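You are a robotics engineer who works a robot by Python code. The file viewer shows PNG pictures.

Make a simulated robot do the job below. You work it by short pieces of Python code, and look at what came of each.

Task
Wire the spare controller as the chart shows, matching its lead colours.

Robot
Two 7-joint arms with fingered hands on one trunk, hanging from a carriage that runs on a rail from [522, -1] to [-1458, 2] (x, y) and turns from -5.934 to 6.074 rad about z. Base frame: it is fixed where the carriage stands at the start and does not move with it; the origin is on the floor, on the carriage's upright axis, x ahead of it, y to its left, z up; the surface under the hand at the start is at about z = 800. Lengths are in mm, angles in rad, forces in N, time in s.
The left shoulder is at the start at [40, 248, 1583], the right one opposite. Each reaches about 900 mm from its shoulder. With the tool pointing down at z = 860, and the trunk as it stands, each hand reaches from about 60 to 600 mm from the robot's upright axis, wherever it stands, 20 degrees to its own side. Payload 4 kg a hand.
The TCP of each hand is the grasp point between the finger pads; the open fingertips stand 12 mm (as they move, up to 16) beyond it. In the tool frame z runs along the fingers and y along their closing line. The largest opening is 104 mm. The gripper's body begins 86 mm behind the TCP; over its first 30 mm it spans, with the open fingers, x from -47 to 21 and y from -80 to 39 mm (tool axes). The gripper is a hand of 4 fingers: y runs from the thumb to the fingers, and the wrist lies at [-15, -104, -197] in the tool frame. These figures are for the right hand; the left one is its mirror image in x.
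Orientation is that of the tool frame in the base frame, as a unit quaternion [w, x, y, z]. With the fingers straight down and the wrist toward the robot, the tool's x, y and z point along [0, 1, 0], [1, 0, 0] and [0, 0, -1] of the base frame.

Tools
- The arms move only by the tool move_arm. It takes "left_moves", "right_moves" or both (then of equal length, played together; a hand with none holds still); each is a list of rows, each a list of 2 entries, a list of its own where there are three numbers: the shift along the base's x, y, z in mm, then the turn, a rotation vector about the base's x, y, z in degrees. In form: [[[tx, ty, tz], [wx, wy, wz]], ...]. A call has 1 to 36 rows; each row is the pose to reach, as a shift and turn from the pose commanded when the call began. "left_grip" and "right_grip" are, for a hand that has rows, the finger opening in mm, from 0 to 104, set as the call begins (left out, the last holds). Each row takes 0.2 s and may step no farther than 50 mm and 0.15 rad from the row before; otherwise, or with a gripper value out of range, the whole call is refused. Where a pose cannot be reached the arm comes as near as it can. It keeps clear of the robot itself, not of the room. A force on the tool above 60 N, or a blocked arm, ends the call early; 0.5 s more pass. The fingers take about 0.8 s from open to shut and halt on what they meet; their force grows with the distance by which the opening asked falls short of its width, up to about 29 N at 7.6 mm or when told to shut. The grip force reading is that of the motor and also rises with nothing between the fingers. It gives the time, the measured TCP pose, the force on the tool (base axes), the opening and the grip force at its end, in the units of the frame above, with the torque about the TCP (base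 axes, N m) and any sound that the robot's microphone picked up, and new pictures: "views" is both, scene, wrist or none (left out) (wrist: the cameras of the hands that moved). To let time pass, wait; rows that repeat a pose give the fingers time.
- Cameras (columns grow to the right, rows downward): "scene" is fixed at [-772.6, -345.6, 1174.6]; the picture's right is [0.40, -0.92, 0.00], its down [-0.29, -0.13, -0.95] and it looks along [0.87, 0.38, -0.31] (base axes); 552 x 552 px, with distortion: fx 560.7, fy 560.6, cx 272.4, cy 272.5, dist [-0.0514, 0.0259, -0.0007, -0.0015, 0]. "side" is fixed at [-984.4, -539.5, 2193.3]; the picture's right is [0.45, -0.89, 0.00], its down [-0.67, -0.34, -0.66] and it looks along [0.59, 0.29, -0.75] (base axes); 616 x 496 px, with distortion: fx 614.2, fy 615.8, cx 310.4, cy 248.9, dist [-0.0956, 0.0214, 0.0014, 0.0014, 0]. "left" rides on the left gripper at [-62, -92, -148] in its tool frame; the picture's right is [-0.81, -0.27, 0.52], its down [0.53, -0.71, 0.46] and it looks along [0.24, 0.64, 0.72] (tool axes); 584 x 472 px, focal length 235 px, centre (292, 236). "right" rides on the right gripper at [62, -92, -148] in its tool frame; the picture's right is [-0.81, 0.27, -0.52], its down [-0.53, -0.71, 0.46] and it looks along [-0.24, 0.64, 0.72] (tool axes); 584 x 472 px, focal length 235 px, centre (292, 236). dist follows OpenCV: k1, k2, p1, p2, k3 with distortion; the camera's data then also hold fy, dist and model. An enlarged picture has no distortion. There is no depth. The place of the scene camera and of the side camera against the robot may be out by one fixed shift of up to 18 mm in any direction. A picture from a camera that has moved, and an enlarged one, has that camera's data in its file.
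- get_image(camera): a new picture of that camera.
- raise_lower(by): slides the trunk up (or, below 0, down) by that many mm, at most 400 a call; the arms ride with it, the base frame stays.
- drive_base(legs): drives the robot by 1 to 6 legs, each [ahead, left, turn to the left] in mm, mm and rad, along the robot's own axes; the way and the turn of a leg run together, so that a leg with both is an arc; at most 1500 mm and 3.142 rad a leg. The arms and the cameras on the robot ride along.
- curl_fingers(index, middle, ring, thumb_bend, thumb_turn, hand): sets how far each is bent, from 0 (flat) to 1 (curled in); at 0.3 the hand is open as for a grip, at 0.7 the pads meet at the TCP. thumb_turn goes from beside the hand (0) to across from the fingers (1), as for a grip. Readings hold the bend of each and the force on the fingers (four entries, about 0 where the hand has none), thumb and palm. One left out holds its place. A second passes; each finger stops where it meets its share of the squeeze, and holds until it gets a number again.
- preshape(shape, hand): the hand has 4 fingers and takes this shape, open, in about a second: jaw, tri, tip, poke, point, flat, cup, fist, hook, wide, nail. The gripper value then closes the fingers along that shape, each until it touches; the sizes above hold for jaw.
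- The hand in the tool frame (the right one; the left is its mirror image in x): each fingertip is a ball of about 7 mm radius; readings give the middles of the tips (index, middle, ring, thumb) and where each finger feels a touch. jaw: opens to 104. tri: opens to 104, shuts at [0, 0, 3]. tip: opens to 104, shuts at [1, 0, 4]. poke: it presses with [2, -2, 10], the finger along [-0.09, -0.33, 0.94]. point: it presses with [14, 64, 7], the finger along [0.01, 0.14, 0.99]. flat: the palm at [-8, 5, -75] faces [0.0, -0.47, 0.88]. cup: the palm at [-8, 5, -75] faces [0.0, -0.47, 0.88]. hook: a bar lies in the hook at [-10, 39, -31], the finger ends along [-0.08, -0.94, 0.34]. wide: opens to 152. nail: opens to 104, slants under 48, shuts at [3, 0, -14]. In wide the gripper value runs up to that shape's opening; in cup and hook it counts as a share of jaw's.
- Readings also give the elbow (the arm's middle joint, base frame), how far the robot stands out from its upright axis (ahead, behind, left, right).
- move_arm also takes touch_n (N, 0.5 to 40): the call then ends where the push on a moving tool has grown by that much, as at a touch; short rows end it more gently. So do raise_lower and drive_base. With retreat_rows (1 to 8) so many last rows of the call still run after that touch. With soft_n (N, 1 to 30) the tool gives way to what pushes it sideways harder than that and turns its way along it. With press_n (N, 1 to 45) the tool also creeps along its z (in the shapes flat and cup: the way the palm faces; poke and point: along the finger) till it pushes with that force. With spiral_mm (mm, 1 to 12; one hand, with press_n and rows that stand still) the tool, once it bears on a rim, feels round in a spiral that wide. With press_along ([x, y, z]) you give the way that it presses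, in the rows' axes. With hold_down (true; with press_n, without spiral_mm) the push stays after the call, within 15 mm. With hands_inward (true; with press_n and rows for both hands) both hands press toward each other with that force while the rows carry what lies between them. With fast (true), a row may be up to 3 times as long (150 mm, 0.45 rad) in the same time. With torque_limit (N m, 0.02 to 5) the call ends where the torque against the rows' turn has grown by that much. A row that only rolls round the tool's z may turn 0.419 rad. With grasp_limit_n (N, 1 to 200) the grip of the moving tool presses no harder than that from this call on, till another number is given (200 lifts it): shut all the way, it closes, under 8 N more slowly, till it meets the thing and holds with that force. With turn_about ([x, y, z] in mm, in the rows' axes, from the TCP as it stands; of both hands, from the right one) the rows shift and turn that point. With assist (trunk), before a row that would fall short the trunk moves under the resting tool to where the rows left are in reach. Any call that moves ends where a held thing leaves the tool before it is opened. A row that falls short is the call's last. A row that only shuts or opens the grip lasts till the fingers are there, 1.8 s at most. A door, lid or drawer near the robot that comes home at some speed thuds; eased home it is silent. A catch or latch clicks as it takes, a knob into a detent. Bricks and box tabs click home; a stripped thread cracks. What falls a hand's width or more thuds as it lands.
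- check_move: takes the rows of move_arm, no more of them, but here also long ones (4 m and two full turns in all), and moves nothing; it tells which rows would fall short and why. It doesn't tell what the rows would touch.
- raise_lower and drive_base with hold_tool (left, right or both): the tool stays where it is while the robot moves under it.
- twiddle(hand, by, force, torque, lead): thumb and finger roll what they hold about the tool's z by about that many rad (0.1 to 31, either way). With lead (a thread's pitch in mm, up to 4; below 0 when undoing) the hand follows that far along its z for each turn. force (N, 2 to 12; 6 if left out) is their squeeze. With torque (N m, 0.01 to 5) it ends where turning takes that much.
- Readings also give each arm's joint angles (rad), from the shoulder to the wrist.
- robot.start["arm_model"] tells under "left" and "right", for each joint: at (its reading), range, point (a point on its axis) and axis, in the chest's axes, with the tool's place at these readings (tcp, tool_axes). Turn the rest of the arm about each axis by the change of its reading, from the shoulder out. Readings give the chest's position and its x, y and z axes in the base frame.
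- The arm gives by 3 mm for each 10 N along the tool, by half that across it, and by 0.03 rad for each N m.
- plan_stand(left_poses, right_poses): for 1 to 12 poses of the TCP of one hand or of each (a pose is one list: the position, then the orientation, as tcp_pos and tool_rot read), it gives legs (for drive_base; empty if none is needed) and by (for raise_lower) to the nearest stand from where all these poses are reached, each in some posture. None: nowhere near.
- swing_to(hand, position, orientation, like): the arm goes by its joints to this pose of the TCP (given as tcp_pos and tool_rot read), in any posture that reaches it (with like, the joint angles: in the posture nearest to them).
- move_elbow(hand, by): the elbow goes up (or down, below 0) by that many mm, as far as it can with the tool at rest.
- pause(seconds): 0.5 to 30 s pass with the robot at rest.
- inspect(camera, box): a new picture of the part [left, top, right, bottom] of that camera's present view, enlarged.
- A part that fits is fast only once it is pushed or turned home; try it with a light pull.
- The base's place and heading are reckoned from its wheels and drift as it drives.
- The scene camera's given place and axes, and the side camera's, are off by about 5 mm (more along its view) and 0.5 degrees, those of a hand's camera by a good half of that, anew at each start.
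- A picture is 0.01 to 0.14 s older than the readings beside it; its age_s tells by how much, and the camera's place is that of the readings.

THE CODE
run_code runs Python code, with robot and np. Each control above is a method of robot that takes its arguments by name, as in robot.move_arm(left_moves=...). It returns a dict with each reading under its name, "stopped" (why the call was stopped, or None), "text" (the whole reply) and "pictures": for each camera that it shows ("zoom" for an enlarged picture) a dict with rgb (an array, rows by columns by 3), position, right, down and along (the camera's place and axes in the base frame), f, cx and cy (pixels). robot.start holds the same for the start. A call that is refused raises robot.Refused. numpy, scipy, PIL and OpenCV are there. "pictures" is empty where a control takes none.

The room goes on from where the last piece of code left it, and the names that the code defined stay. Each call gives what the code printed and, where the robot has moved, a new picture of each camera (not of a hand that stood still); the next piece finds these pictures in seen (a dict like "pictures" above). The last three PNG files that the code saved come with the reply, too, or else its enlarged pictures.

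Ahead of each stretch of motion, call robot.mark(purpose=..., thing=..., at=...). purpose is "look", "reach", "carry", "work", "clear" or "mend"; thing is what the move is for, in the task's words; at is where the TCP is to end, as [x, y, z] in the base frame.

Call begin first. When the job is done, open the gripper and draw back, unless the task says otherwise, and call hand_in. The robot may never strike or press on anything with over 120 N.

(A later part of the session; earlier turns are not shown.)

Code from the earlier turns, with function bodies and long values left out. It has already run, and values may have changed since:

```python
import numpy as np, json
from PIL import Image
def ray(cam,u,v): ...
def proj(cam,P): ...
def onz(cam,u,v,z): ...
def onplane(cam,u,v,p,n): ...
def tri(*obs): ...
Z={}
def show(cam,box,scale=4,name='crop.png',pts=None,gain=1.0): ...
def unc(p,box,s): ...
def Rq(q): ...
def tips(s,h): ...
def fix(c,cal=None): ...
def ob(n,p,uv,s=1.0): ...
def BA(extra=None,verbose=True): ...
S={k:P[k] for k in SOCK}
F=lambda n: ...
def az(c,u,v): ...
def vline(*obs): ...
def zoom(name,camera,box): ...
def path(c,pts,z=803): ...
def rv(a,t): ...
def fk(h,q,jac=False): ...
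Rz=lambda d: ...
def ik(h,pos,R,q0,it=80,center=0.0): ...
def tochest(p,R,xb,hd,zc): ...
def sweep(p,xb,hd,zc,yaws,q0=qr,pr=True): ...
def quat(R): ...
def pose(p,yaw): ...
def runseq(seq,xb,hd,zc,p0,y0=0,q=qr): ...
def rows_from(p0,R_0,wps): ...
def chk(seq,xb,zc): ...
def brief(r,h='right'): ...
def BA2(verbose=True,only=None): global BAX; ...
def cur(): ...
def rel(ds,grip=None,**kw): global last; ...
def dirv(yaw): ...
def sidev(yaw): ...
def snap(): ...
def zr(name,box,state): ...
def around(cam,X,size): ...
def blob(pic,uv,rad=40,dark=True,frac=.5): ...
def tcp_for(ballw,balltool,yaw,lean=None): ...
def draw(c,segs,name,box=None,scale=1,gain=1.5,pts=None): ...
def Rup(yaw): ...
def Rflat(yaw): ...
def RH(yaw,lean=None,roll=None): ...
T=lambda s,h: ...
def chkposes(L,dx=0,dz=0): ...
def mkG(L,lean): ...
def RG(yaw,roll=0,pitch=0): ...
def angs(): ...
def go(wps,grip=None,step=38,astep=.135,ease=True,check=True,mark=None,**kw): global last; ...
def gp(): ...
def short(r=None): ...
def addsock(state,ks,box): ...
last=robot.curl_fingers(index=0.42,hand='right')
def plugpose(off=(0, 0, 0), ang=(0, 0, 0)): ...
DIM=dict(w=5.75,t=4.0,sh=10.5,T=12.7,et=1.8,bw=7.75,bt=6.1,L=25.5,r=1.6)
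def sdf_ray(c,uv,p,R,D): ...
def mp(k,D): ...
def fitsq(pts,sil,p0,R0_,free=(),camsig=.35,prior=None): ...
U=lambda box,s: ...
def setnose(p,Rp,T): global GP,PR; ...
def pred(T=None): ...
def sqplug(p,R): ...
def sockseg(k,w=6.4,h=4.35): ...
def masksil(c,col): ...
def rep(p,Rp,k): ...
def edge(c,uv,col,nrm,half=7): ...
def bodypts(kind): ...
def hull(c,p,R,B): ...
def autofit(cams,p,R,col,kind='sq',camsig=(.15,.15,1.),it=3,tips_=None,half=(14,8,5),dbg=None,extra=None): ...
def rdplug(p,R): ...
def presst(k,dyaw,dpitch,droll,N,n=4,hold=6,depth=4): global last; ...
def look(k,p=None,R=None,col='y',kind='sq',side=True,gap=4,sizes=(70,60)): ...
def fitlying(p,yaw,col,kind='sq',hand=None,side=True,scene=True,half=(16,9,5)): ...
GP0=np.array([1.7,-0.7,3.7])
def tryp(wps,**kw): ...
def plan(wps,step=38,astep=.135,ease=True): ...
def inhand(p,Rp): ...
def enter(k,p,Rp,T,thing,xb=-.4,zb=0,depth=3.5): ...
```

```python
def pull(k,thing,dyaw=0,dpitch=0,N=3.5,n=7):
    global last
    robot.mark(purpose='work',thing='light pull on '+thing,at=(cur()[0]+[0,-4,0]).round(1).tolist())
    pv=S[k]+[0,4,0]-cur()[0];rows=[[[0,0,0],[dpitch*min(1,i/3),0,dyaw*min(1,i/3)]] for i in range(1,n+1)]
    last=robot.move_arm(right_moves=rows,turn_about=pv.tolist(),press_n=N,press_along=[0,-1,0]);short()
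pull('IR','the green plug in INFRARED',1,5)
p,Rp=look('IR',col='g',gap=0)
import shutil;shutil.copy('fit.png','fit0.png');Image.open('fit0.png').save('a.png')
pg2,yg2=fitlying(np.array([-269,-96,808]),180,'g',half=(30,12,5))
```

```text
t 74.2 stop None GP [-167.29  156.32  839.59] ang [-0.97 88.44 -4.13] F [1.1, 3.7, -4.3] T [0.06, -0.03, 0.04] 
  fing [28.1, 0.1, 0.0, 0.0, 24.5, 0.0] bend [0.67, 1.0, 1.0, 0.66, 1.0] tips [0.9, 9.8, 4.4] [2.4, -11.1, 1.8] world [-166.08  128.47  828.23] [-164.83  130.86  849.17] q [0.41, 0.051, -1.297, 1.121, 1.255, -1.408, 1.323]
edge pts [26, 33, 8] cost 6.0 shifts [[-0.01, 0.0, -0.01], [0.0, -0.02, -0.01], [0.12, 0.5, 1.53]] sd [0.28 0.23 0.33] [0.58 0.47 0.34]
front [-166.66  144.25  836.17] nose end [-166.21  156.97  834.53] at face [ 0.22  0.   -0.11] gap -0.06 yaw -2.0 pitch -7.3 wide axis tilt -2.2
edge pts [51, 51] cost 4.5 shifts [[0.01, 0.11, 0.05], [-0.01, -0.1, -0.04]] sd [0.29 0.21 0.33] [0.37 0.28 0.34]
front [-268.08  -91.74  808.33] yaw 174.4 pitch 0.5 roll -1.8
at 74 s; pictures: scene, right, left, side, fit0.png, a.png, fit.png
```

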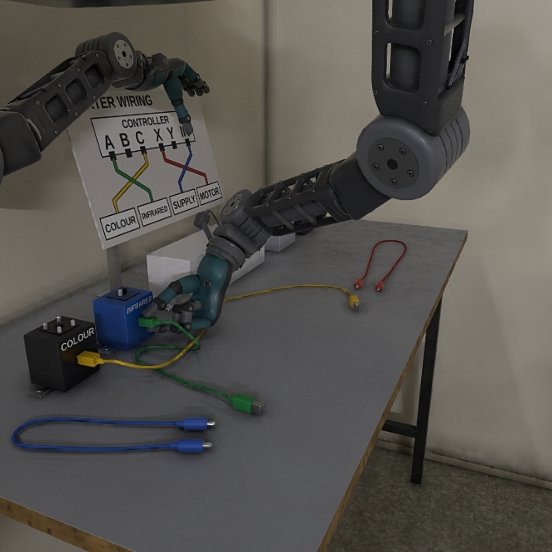

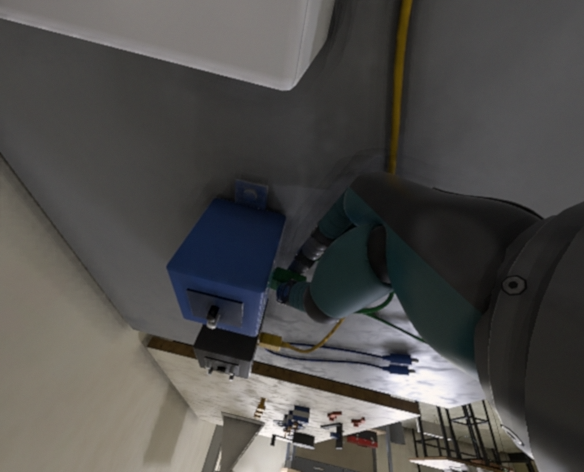

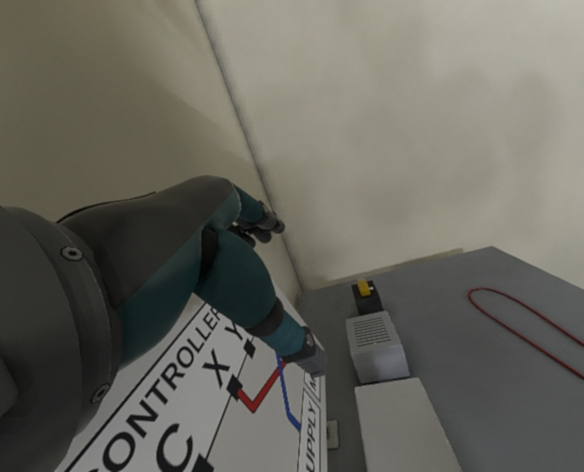

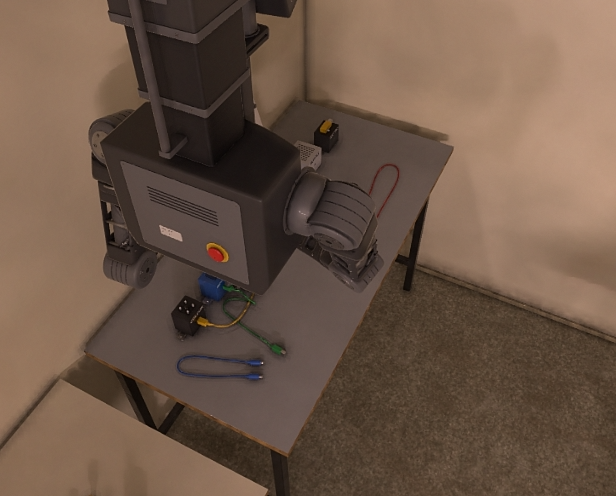

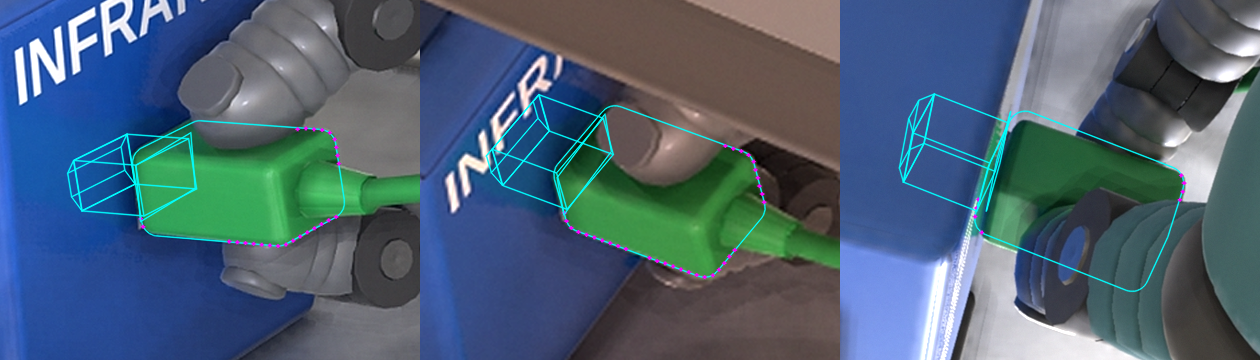

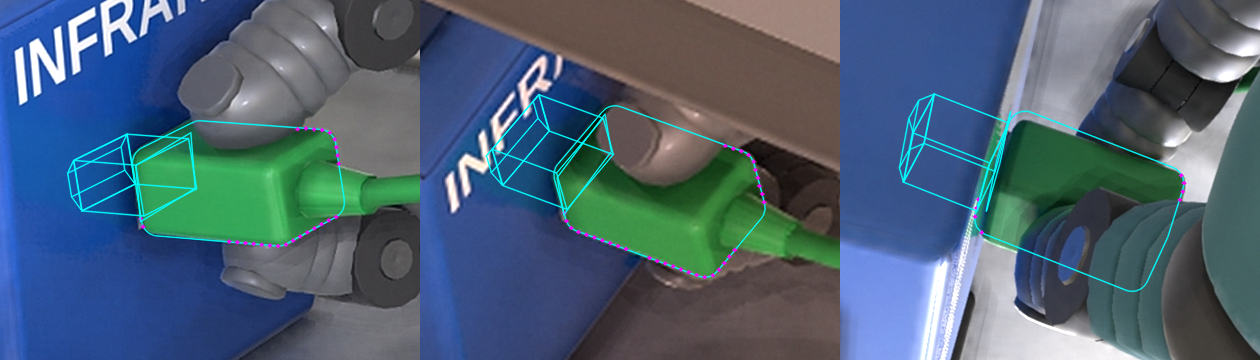

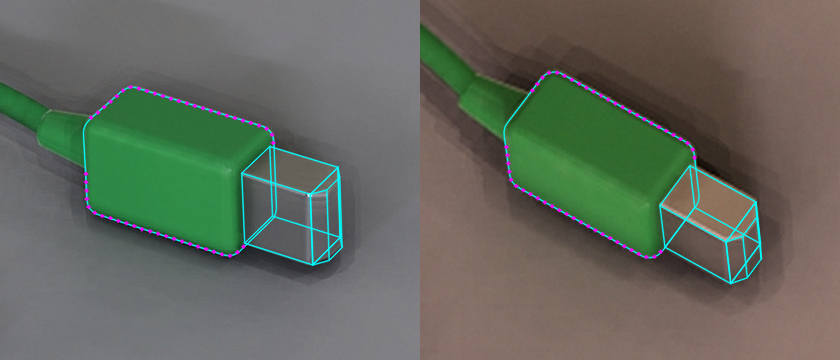

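```python
GP=GP0.copy();p0=gp();a=angs();print(p0,a)
pg=pg2-dirv(yg2)*13.8;pg[2]=810.4
go([(p0+[1,0,-1.5],*a),(p0+[20,-8,0],*a)],grip=25,step=12,ease=False,mark=('clear','green plug in INFRARED'));short()
go([(p0+[30,-30,40],a[0]+8,a[1]-10,-3),(np.array([-205,20,895.]),75,33),(pg+[3,12,45],157,3),(pg+[0,0,20],yg2)],astep=.14,mark=('reach','green lead, second plug'));short()
pg2,yg2=fitlying(pg2,yg2,'g',hand=True)
w=tips(last,'right')[[0,3]];print((w-pg2)@sidev(yg2),(w-pg2)@dirv(yg2))
draw(fix(Z['L_sc']),[],'a.png',pts=w)
```

```text
[-165.99  129.94  838.68] [-0.97 88.44 -4.13]
t 75.2 stop None GP [-146.39  119.44  839.16] ang [-0.92 88.46 -4.53] F [-0.2, -0.6, 0.5] T [0.0, -0.03, 0.0] 
  fing [0.1, 0.0, 0.0, 0.0, 0.0, 0.1] bend [0.6, 0.97, 0.97, 0.59, 1.0] tips [-0.2, 18.8, 4.0] [1.4, -19.7, 1.8] world [-145.81  115.8   819.91] [-146.32  120.4   858.23] q [0.435, 0.051, -1.276, 1.086, 1.272, -1.433, 1.288]
t 81.2 stop None GP [-266.61  -78.01  830.57] ang [174.58   0.03  -0.  ] F [-0.2, -0.4, -0.9] T [-0.01, 0.01, 0.01] 
  fing [0.0, 0.0, 0.0, 0.0, 0.1, 0.0] bend [0.59, 0.93, 0.95, 0.59, 1.0] tips [-0.6, 20.7, 4.3] [1.3, -20.7, 1.9] world [-287.68  -73.59  830.36] [-246.57  -79.32  830.96] q [0.778, 0.26, -2.061, 1.693, 1.45, -1.302, -1.339]
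edge pts [43, 41, 34] cost 12.7 shifts [[0.06, 0.04, 0.08], [-0.04, -0.08, -0.05], [-2.24, 0.82, -2.59]] sd [0.29 0.2  0.34] [0.4  0.23 0.27]
front [-268.04  -91.65  808.21] yaw 174.7 pitch 0.2 roll -2.1
[ 21.24 -20.22] [-16.15 -14.27]
at 81 s; pictures: scene, right, side, fit.png, a.png
```

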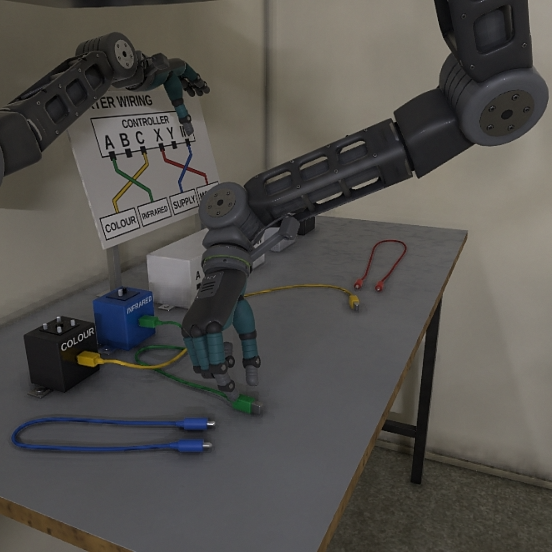

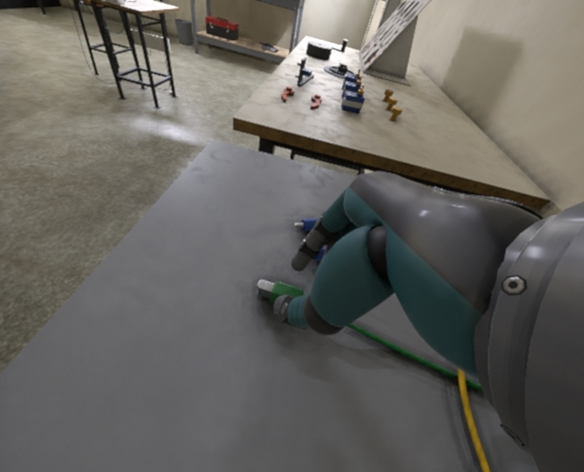

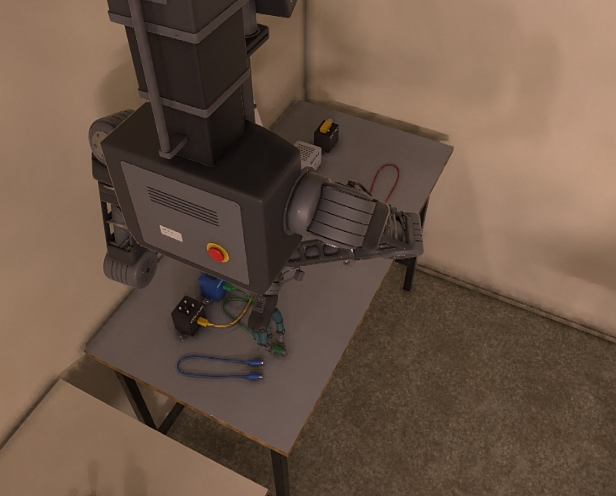

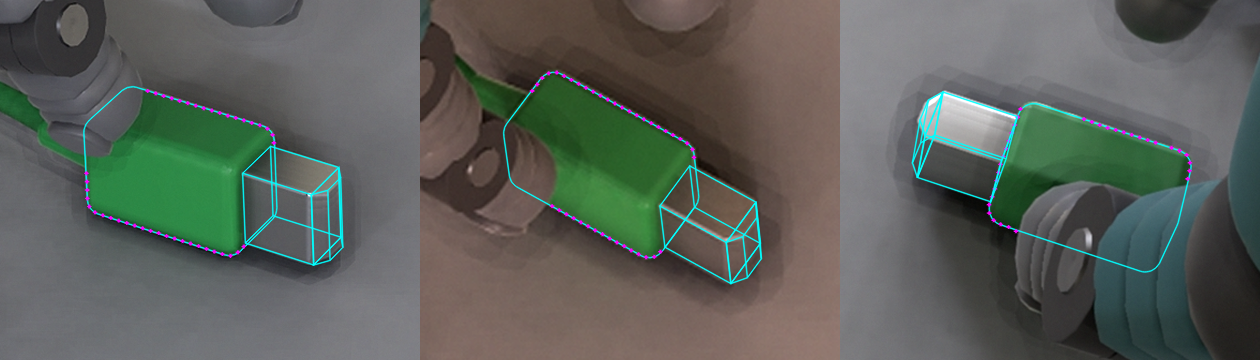

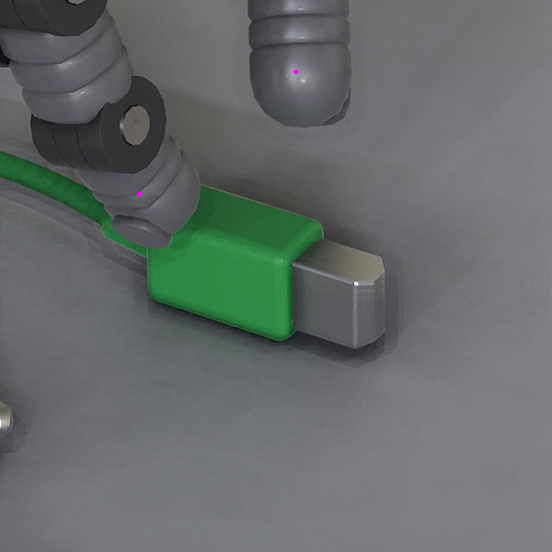

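```python
t=gp();t[2]=810.3
go([(t,yg2)],step=8,mark=('reach','green lead, second plug'));short()
rel([[0,0,0]],grip=0);short();print(last['right_gripper_force'],last['right_grip_width'])
p,Rp,dc=autofit([zoom('L_sc','scene',around('scene',pg2,70)),zoom('L_si','side',around('side',pg2,60)),zr('L_r',[225,235,323,314],snap())],pg2,Rup(yg2),'g',dbg=True,camsig=[.15,.15,1]);inhand(p,Rp)
setnose(p,Rp,DIM['T'])
def trylong(wps,o=np.zeros(3)):
    wps=[(np.array(w[0],float)+o,*w[1:]) for w in wps];rows,y=plan(wps,step=150,astep=.42,ease=False);t=robot.check_move(right_moves=rows)['text'].split('\n')[0];return len(rows),t[:200]
for dx in (0,140,170,200):
    o=np.array([-dx,0,0.])
    print(dx,'A',trylong([((-150,-30,872),125,15),((-40,70,870),35,68,-2),(S['A']+[0,13,0],-3,88.5,-10)],o))
    print(dx,'C',trylong([((-100,-30,872),125,15),((40,70,870),35,68,-2),(S['C']+[0,13,0],-3,88.5,-10)],o))
    print(dx,'b',trylong([((-300,-60,860),190),((-316,-66,808),204)],o))
```

```text
t 82.3 stop None GP [-267.41  -78.21  809.87] ang [174.49   0.04   0.02] F [0.5, 1.0, 1.8] T [0.01, -0.05, 0.0] 
  fing [0.0, 0.0, 0.0, 0.0, 1.5, 0.1] bend [0.59, 0.93, 0.95, 0.59, 1.0] tips [-0.6, 20.7, 4.3] [0.8, -20.6, 2.3] world [-288.48  -73.76  809.66] [-247.47  -79.22  809.71] q [0.761, 0.234, -2.08, 1.62, 1.457, -1.274, -1.379]
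t 83.8 stop None GP [-267.51  -78.61  809.47] ang [174.49   0.04   0.02] F [-0.2, 0.0, 0.4] T [-0.02, -0.01, 0.0] 
  fing [14.4, 0.1, 0.1, 0.0, 15.9, 0.0] bend [0.67, 0.97, 0.99, 0.66, 1.0] tips [1.0, 9.7, 4.1] [1.2, -12.5, 3.2] world [-277.8   -76.87  809.42] [-255.72  -79.36  809.08] q [0.761, 0.234, -2.08, 1.62, 1.456, -1.274, -1.381]
12.9 6.7
edge pts [29, 34, 33] cost 11.4 shifts [[-0.01, 0.07, 0.03], [0.03, -0.06, -0.01], [-2.93, -0.39, -2.4]] sd [0.31 0.2  0.35] [0.6  0.27 0.32]
front face in grasp frame [-1.38 13.51 -0.42] axis [0.03 1.   0.01] wide [-0.01 -0.01  1.  ]
0 A (9, 'right hand would fall short: row 9 (row 9: the arm is stretched; short by 28.0 mm and 0.262 rad; the last pose is in reach with the trunk moved by -150.0 mm; with assist the robot looks for a place fr')
0 C (9, 'right hand would fall short: row 8, 9 (row 8: joint 2 at its end (1 is at the shoulder); short by 38.0 mm and 0.419 rad; the last pose is in reach with the trunk moved by -200.0 mm; with assist the ro')
0 b (2, 'every row is in reach')
140 A (9, 'every row is in reach')
140 C (9, 'every row is in reach')
140 b (2, 'every row is in reach')
170 A (9, 'every row is in reach')
170 C (9, 'every row is in reach')
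170 b (3, 'every row is in reach')
200 A (9, 'every row is in reach')
200 C (9, 'every row is in reach')
200 b (3, 'every row is in reach')
at 84 s; pictures: scene, right, side, fit.png
```

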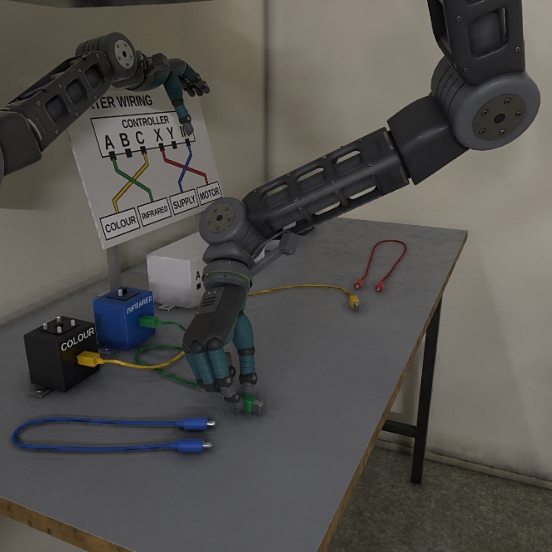

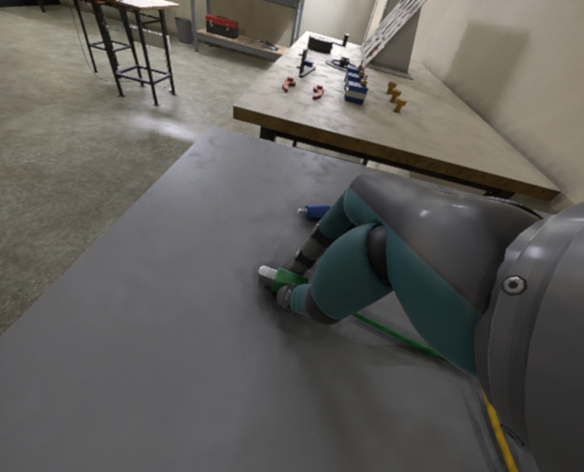

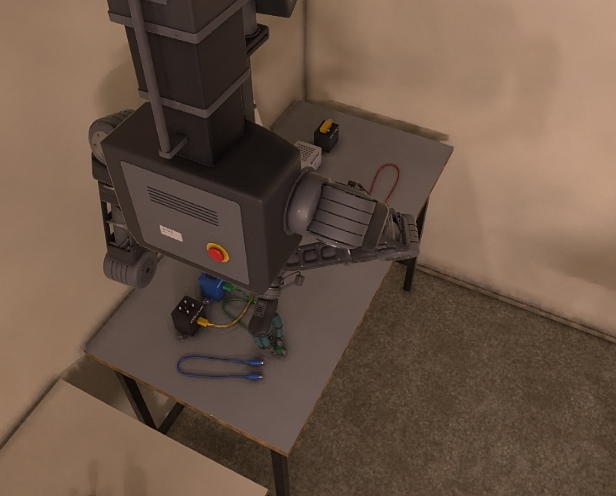

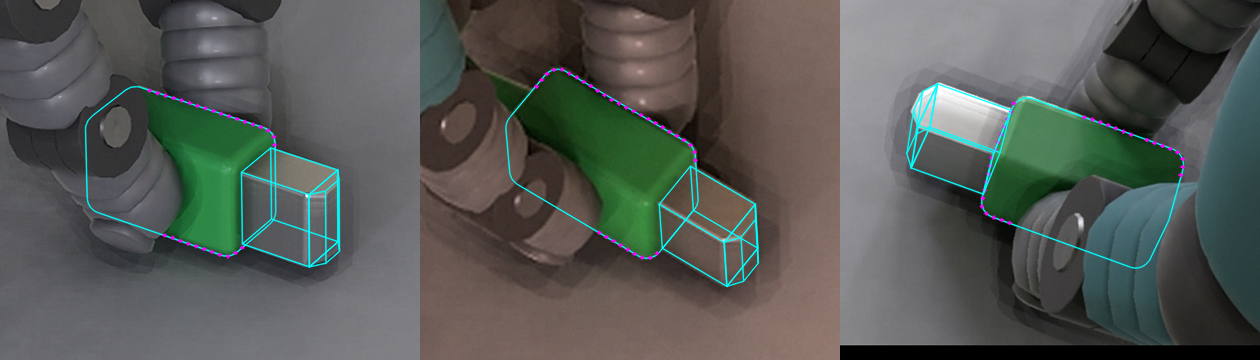

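```python
p0=gp()
go([(p0+[0,4,18],yg2),(p0+[0,25,45],160,3)],step=22,mark=('carry','green lead to socket A'))
robot.mark(purpose='carry',thing='green lead to socket A',at=(cur()[0]+[175,0,0]).round(1).tolist())
last=robot.drive_base(legs=[[175,0,0]]);short();print(last['robot x, y, heading'])
CUR2=2
tg=S['A']+[0,-10,1]
go([(np.array([-70,0,868.]),105,25),(np.array([-25,75,868.]),35,68,-1),(tg+[0,-18,7],2,87,-1),(tg,0,88.5,-1)],astep=.14,mark=('carry','green lead to socket A'));short()
p,Rp=pred();p,Rp=look('A',p,Rp,'g');inhand(p,Rp)
```

```text
t 87.1 stop None GP [-92.1  -80.46 854.58] ang [160.19   3.1    0.33] F [-0.2, -0.2, 0.5] T [-0.01, -0.01, 0.04] 
  fing [12.4, 0.1, 0.0, 0.0, 12.3, 0.1] bend [0.67, 1.0, 1.0, 0.65, 1.0] tips [1.0, 9.7, 4.1] [1.1, -13.2, 2.2] world [-93.65 -51.11 854.11] [-72.06 -58.78 855.84] q [0.796, 0.321, -1.997, 1.787, 1.433, -1.216, -1.115]
[-146.8, 1.0, 0.002]
t 92.6 stop None GP [ -2.66 133.64 837.22] ang [-0.11 88.28 -0.7 ] F [-0.5, -1.0, 0.2] T [-0.02, 0.04, 0.0] 
  fing [13.0, 0.1, 0.1, 0.0, 12.7, 0.0] bend [0.68, 1.0, 1.0, 0.66, 1.0] tips [1.0, 9.7, 4.1] [1.1, -13.4, 2.9] world [ -2.07 106.42 826.16] [ -2.93 106.88 849.27] q [0.405, 0.134, -1.335, 1.194, 1.314, -1.36, 1.262]
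edge pts [51, 49, 40] cost 23.0 shifts [[0.04, 0.04, 0.08], [-0.03, -0.03, -0.06], [-4.29, -0.32, -1.26]] sd [0.34 0.22 0.3 ] [0.48 0.2  0.26]
front [ -1.95 120.43 836.89] nose end [ -1.65 133.26 836.59] at face [0.67 0.   0.06] gap 23.6 yaw -1.3 pitch -1.3 wide axis tilt 2.2
front face in grasp frame [-0.49 13.14  0.38] axis [0.01 1.   0.02] wide [-0.01 -0.02  1.  ]
at 93 s; pictures: scene, right, left, side, fit.png
```

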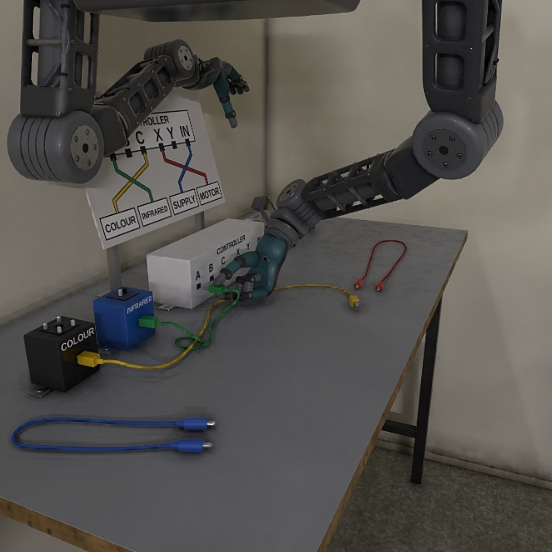

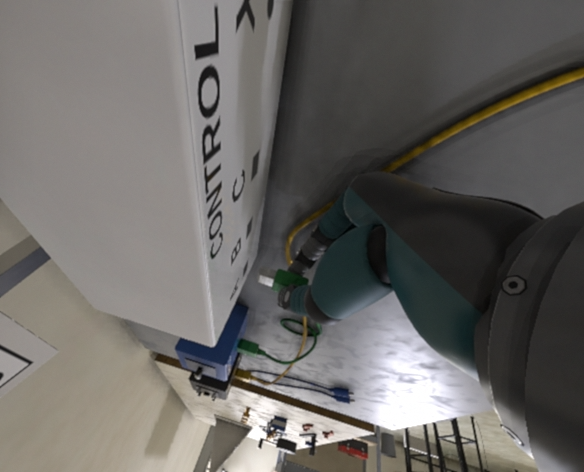

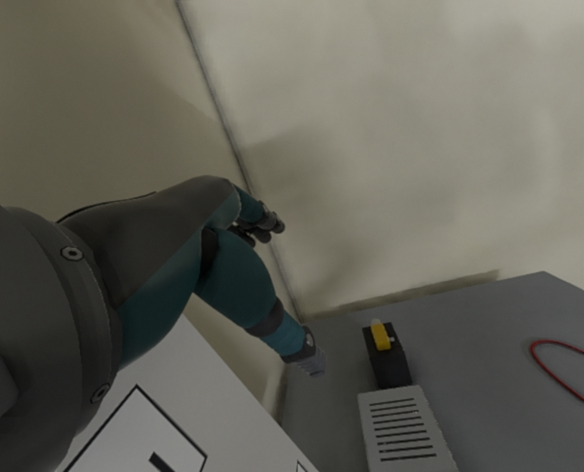

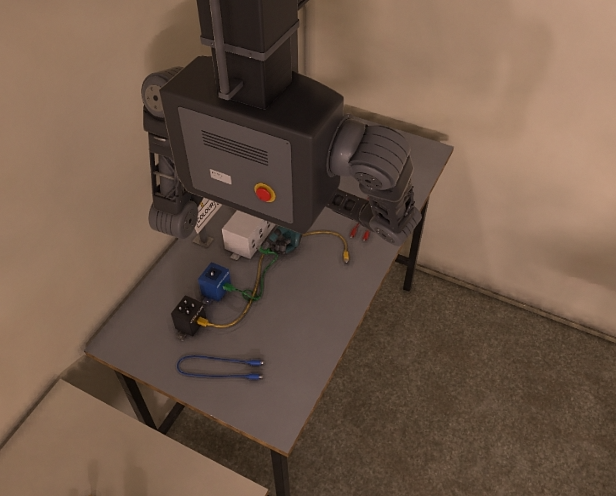

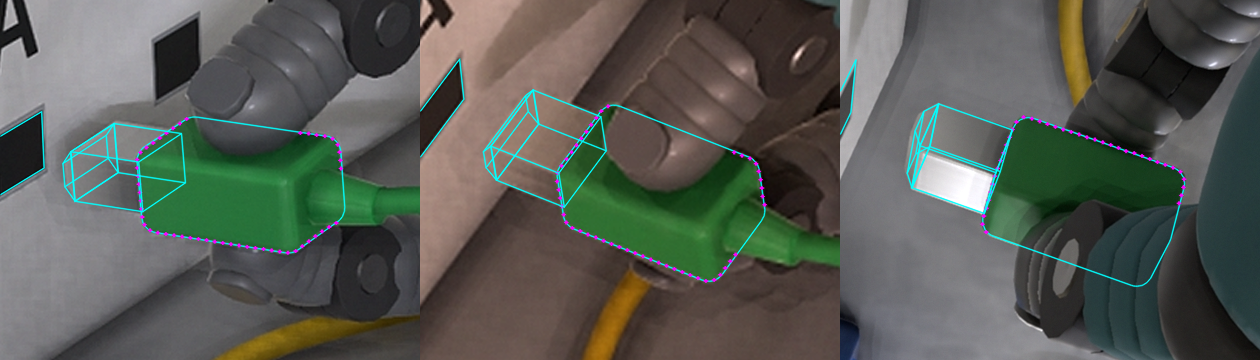

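```python
def enter(k,p,Rp,T,thing,xb=0.1,zb=0,depth=3.5,rot=(0,0,0)):
    global last
    n=p+Rp[:,0]*T;d=S[k]+[xb,0,zb]-n;print('shift',d)
    robot.mark(purpose='work',thing=thing,at=(cur()[0]+d+[0,T,0]).round(1).tolist())
    ys=np.linspace(0,d[1]+depth,int(np.ceil((d[1]+depth)/3))+1)[1:];rows=[]
    for i,y in enumerate(ys):
        f=min(1,(i+1)/2);rows.append([[float(d[0]*f),float(y),float(d[2]*f)],[float(a*f) for a in rot]])
    last=robot.move_arm(right_moves=rows,turn_about=(n-cur()[0]).tolist(),touch_n=6);short()
enter('A',p,Rp,DIM['T'],'plug the green lead into socket A',rot=(-2,1,1))
p,Rp=look('A',col='g',gap=9.5)
```

```text
shift [-0.32 10.77 -0.3 ]
t 94.2 stop None GP [ -3.2  148.5  835.57] ang [ 0.98 89.12 -3.04] F [0.7, -2.0, -1.1] T [0.01, 0.01, -0.01] 
  fing [12.1, 0.0, 0.0, 0.1, 11.7, 0.0] bend [0.68, 1.0, 1.0, 0.66, 1.0] tips [1.0, 9.7, 4.1] [0.2, -13.2, 3.5] world [ -2.24 120.86 825.62] [ -3.66 121.61 848.49] q [0.424, 0.068, -1.347, 1.124, 1.307, -1.391, 1.286]
edge pts [51, 49, 40] cost 26.7 shifts [[0.04, 0.06, 0.1], [-0.03, -0.04, -0.07], [-3.99, -0.66, -2.0]] sd [0.35 0.24 0.32] [0.48 0.2  0.27]
front [ -2.14 133.83 836.65] nose end [ -1.88 146.65 836.07] at face [ 0.13  0.   -0.11] gap 10.2 yaw -1.1 pitch -2.6 wide axis tilt 1.8
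at 94 s; pictures: scene, right, side, fit.png
```

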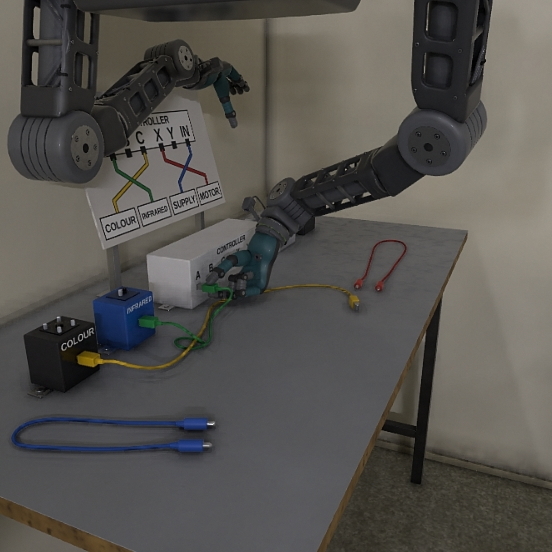

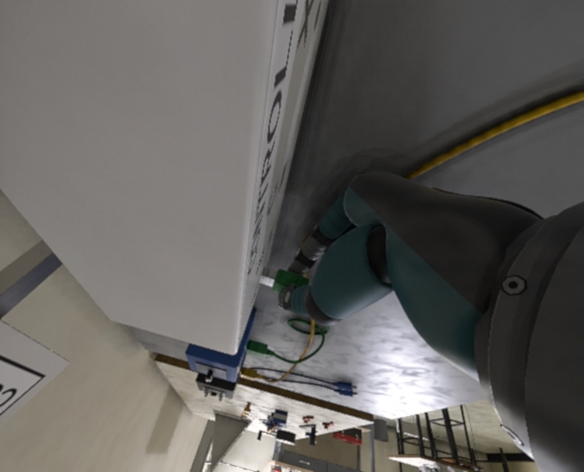

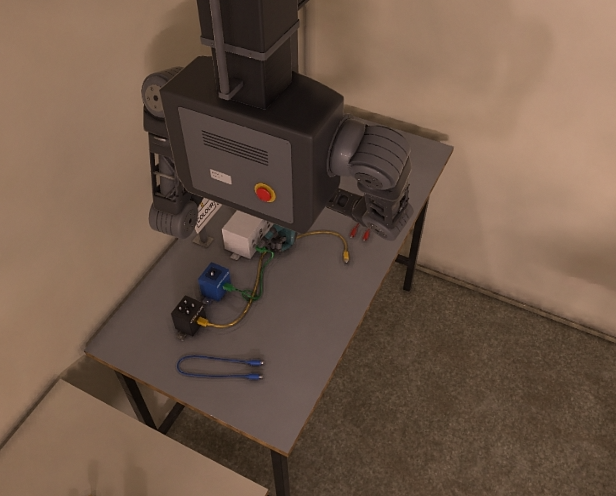

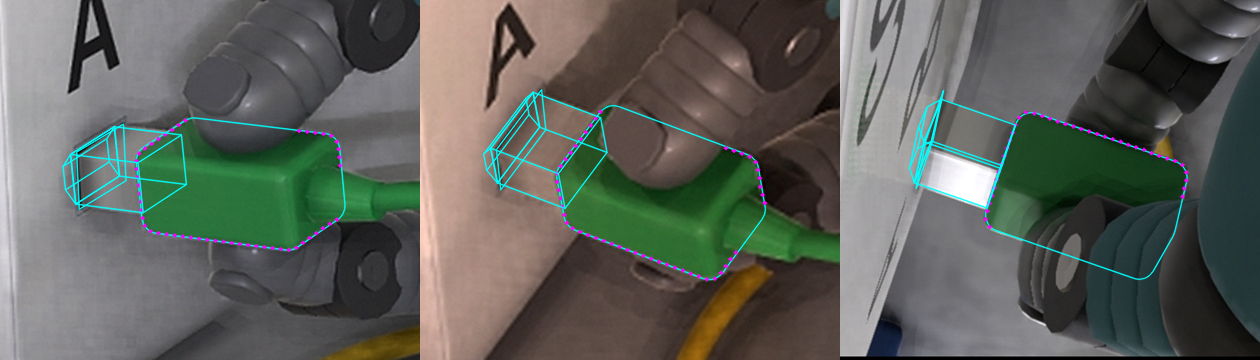

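```python
presst('A',-2,-6,0,17,n=5,hold=6,depth=4)
p,Rp=look('A',col='g',gap=1)
```

```text
t 96.6 stop None GP [ -0.42 161.8  833.47] ang [-0.72 89.42 -9.34] F [2.0, -13.8, -0.5] T [-0.07, 0.03, 0.09] 
  fing [26.4, 0.0, 0.0, 0.1, 26.9, 0.0] bend [0.65, 1.0, 1.0, 0.67, 1.0] tips [0.8, 10.9, 4.6] [-4.3, -9.0, 1.2] world [ -0.82 133.   825.39] [ -0.95 130.79 846.1 ] q [0.442, 0.005, -1.365, 1.082, 1.269, -1.424, 1.417] heard: snap
edge pts [51, 49, 15] cost 18.0 shifts [[0.04, 0.01, 0.02], [-0.01, -0.02, -0.04], [-0.83, 0.74, 0.93]] sd [0.31 0.22 0.27] [0.51 0.27 0.35]
front [ -1.88 144.45 835.8 ] nose end [ -1.63 157.28 835.99] at face [ 0.18  0.   -0.49] gap -0.42 yaw -1.1 pitch 0.8 wide axis tilt -1.4
at 97 s; pictures: scene, right, side, fit.png
```

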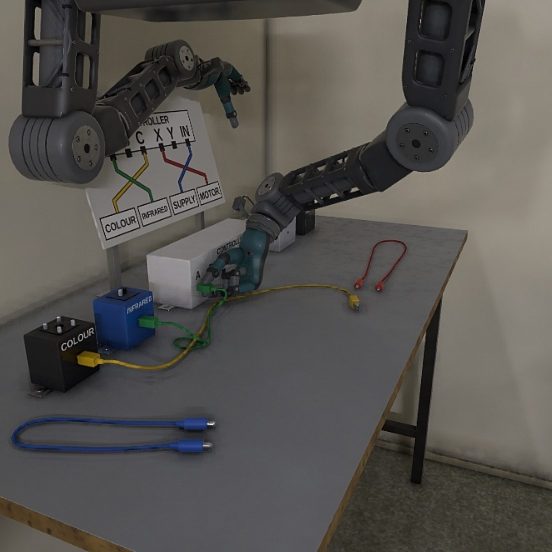

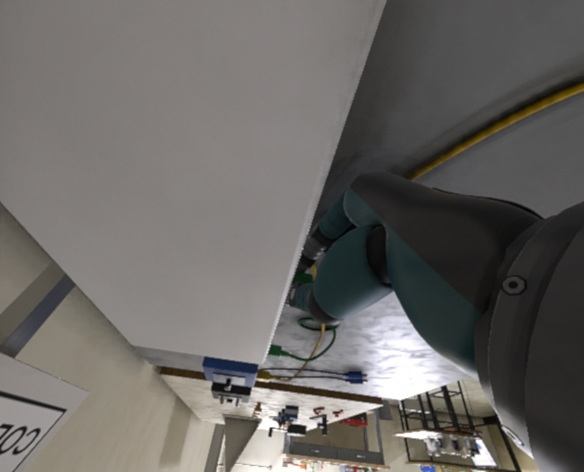

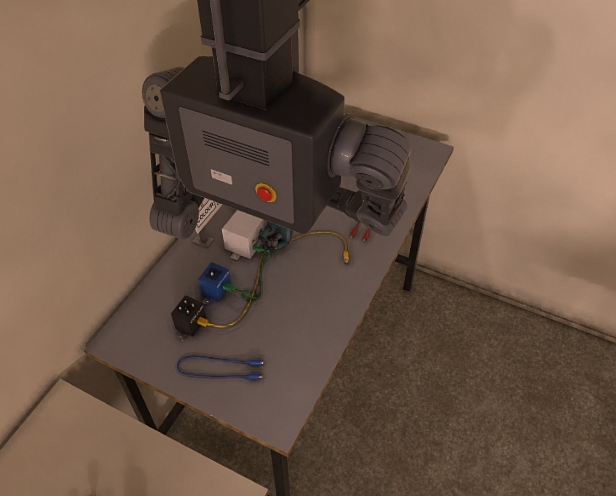

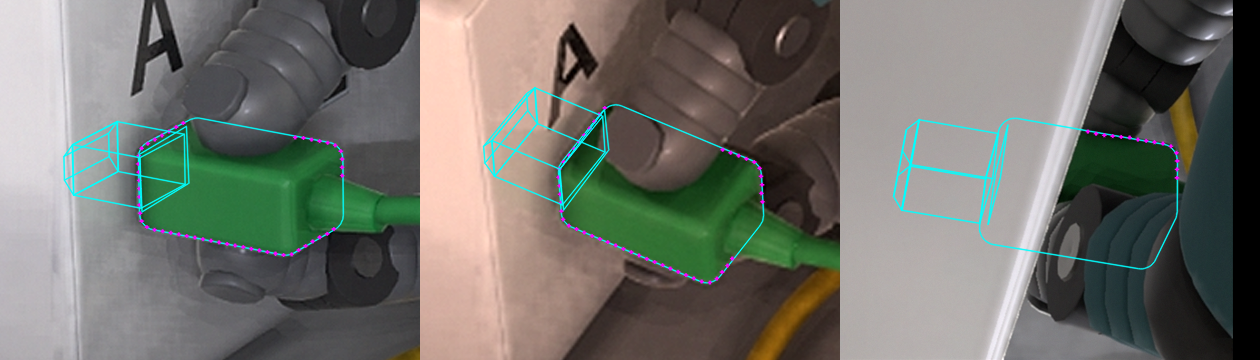

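```python
def pull(k,thing,dyaw=0,dpitch=0,shift=(0,0,0),N=3.5,n=7):
    global last
    robot.mark(purpose='work',thing='light pull on '+thing,at=(cur()[0]+[0,-4,0]).round(1).tolist())
    pv=S[k]+[0,4,0]-cur()[0];rows=[[[a*min(1,i/3) for a in shift],[dpitch*min(1,i/3),0,dyaw*min(1,i/3)]] for i in range(1,n+1)]
    last=robot.move_arm(right_moves=rows,turn_about=pv.tolist(),press_n=N,press_along=[0,-1,0]);short()
pull('A','the green plug in socket A',1,4,(0,0,-2.8))
p,Rp=look('A',col='g',gap=0);Image.open('fit.png').save('a.png')
c=zoom('tmp','scene',[310,260,400,350]);Image.fromarray(c['rgb']).save('b.png')
py2,yy2=fitlying(np.array([93,-111,808]),113,'y',half=(30,12,5))
```

```text
t 98.2 stop None GP [ -1.99 158.42 835.44] ang [ 0.19 89.21 -4.85] F [1.4, 3.6, 1.0] T [0.03, -0.03, -0.02] 
  fing [26.7, 0.0, 0.0, 0.0, 27.1, 0.0] bend [0.66, 1.0, 1.0, 0.67, 1.0] tips [0.8, 10.9, 4.6] [0.2, -10.6, 2.2] world [ -1.89 130.34 825.15] [ -1.42 131.22 846.77] q [0.424, 0.04, -1.347, 1.108, 1.288, -1.398, 1.332]
edge pts [50, 48, 38] cost 26.1 shifts [[0.04, 0.04, 0.07], [-0.03, -0.01, -0.06], [-5.73, -1.06, -3.13]] sd [0.34 0.23 0.3 ] [0.5  0.19 0.27]
front [ -2.19 144.33 836.05] nose end [ -1.87 157.16 835.96] at face [-0.13  0.   -0.24] gap -0.3 yaw -1.4 pitch -0.4 wide axis tilt -2.1
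edge pts [44, 54] cost 27.2 shifts [[-0.01, 0.16, 0.07], [0.02, -0.16, -0.03]] sd [0.36 0.26 0.32] [0.34 0.22 0.41]
front [  93.65 -113.3   808.47] yaw 117.2 pitch 1.1 roll -4.5
at 98 s; pictures: scene, right, side, a.png, b.png, fit.png
```

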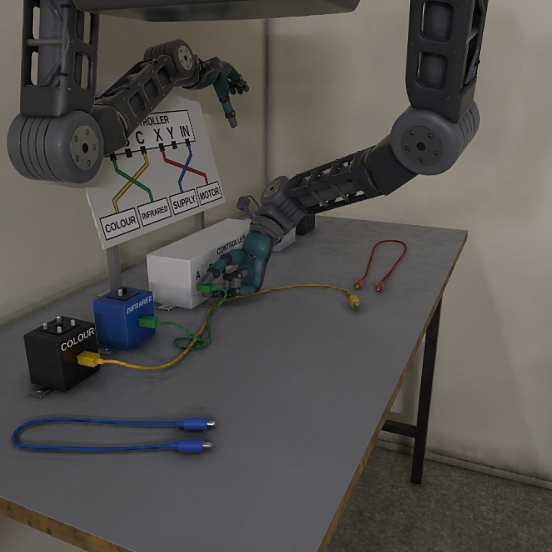

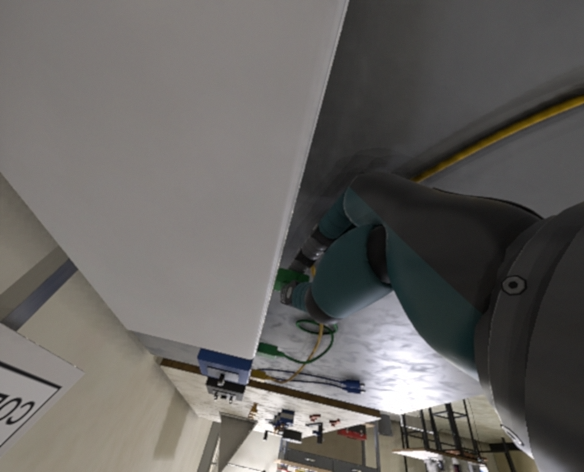

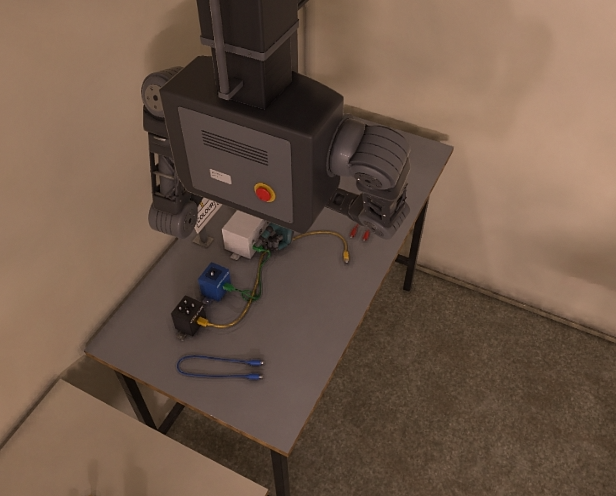

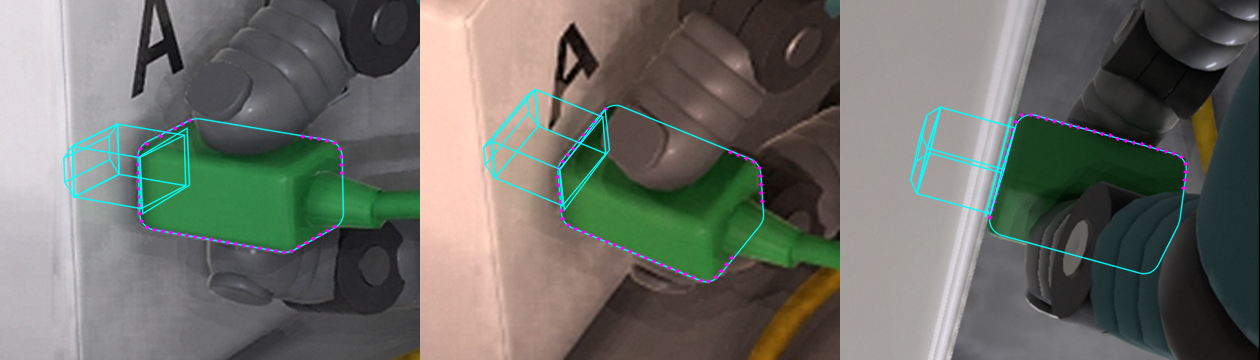

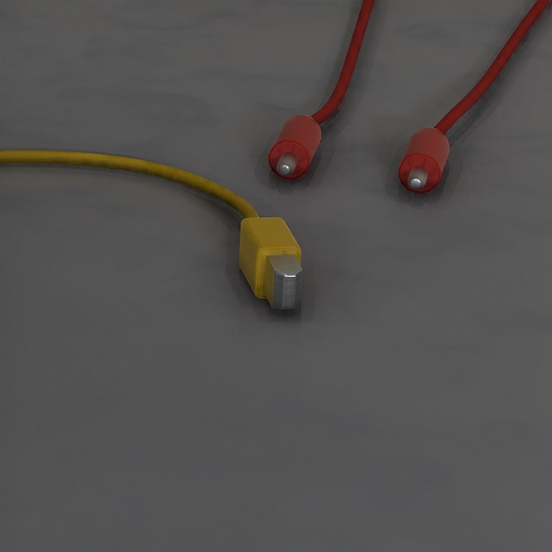

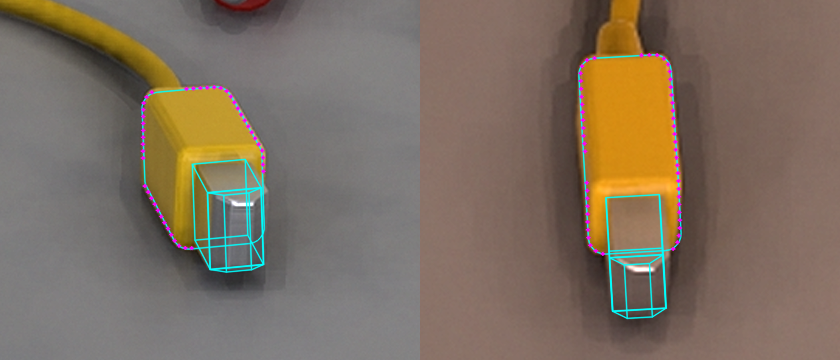

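```python
GP=GP0.copy();p0=gp();a=angs();print(p0,a);yy2=119
pg=py2-dirv(yy2)*13.8;pg[2]=810.4
go([(p0+[2,0,2],a[0],a[1]-3,a[2]-2),(p0+[20,-8,3],a[0],a[1]-6,a[2]-3)],grip=22,step=12,ease=False,mark=('clear','green plug in socket A'));short()
go([(p0+[32,-32,38],a[0]+10,a[1]-14,-4),(np.array([70,10,885.]),55,35),(pg+[-3,14,42],105,4),(pg+[0,0,20],yy2)],grip=26,astep=.14,mark=('reach','yellow lead, second plug'));short()
py2,yy2=fitlying(py2,yy2,'y',hand=True)
w=tips(last,'right')[[0,3]];print((w-py2)@sidev(yy2),(w-py2)@dirv(yy2))
draw(fix(Z['L_sc']),[],'a.png',pts=w)
```

```text
[ -1.55 132.09 836.68] [ 0.19 89.21 -4.85]
t 99.3 stop None GP [ 17.13 122.06 838.02] ang [ 0.04 83.16 -7.87] F [-0.4, 0.0, 0.0] T [0.01, 0.01, 0.02] 
  fing [0.0, 0.0, 0.1, 0.1, 0.0, 0.1] bend [0.6, 0.96, 0.97, 0.61, 1.0] tips [0.3, 18.6, 4.5] [0.5, -18.8, 2.2] world [ 19.27 118.01 819.21] [ 14.88 123.28 856.04] q [0.463, 0.079, -1.37, 1.197, 1.21, -1.401, 1.415]
t 103.9 stop None GP [ 105.44 -109.25  831.86] ang [118.89   0.14  -0.19] F [-0.8, -0.9, 0.2] T [-0.04, 0.0, -0.02] 
  fing [0.0, 0.1, 0.0, 0.0, 0.0, 0.1] bend [0.59, 0.93, 0.95, 0.61, 1.0] tips [0.4, 19.4, 3.5] [0.4, -20.4, 3.3] world [ 97.27 -90.85 832.66] [ 115.74 -126.05  830.67] q [0.716, 0.63, -1.567, 1.496, 1.74, -1.122, -1.306]
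edge pts [46, 55, 45] cost 23.3 shifts [[0.02, 0.07, 0.08], [0.01, -0.12, -0.04], [-1.42, 1.03, -0.67]] sd [0.35 0.18 0.29] [0.27 0.14 0.29]
front [  93.71 -113.4   808.27] yaw 118.2 pitch 0.4 roll -3.5
[ 18.19 -21.56] [-13.79 -13.45]
at 104 s; pictures: scene, right, side, fit.png, a.png
```

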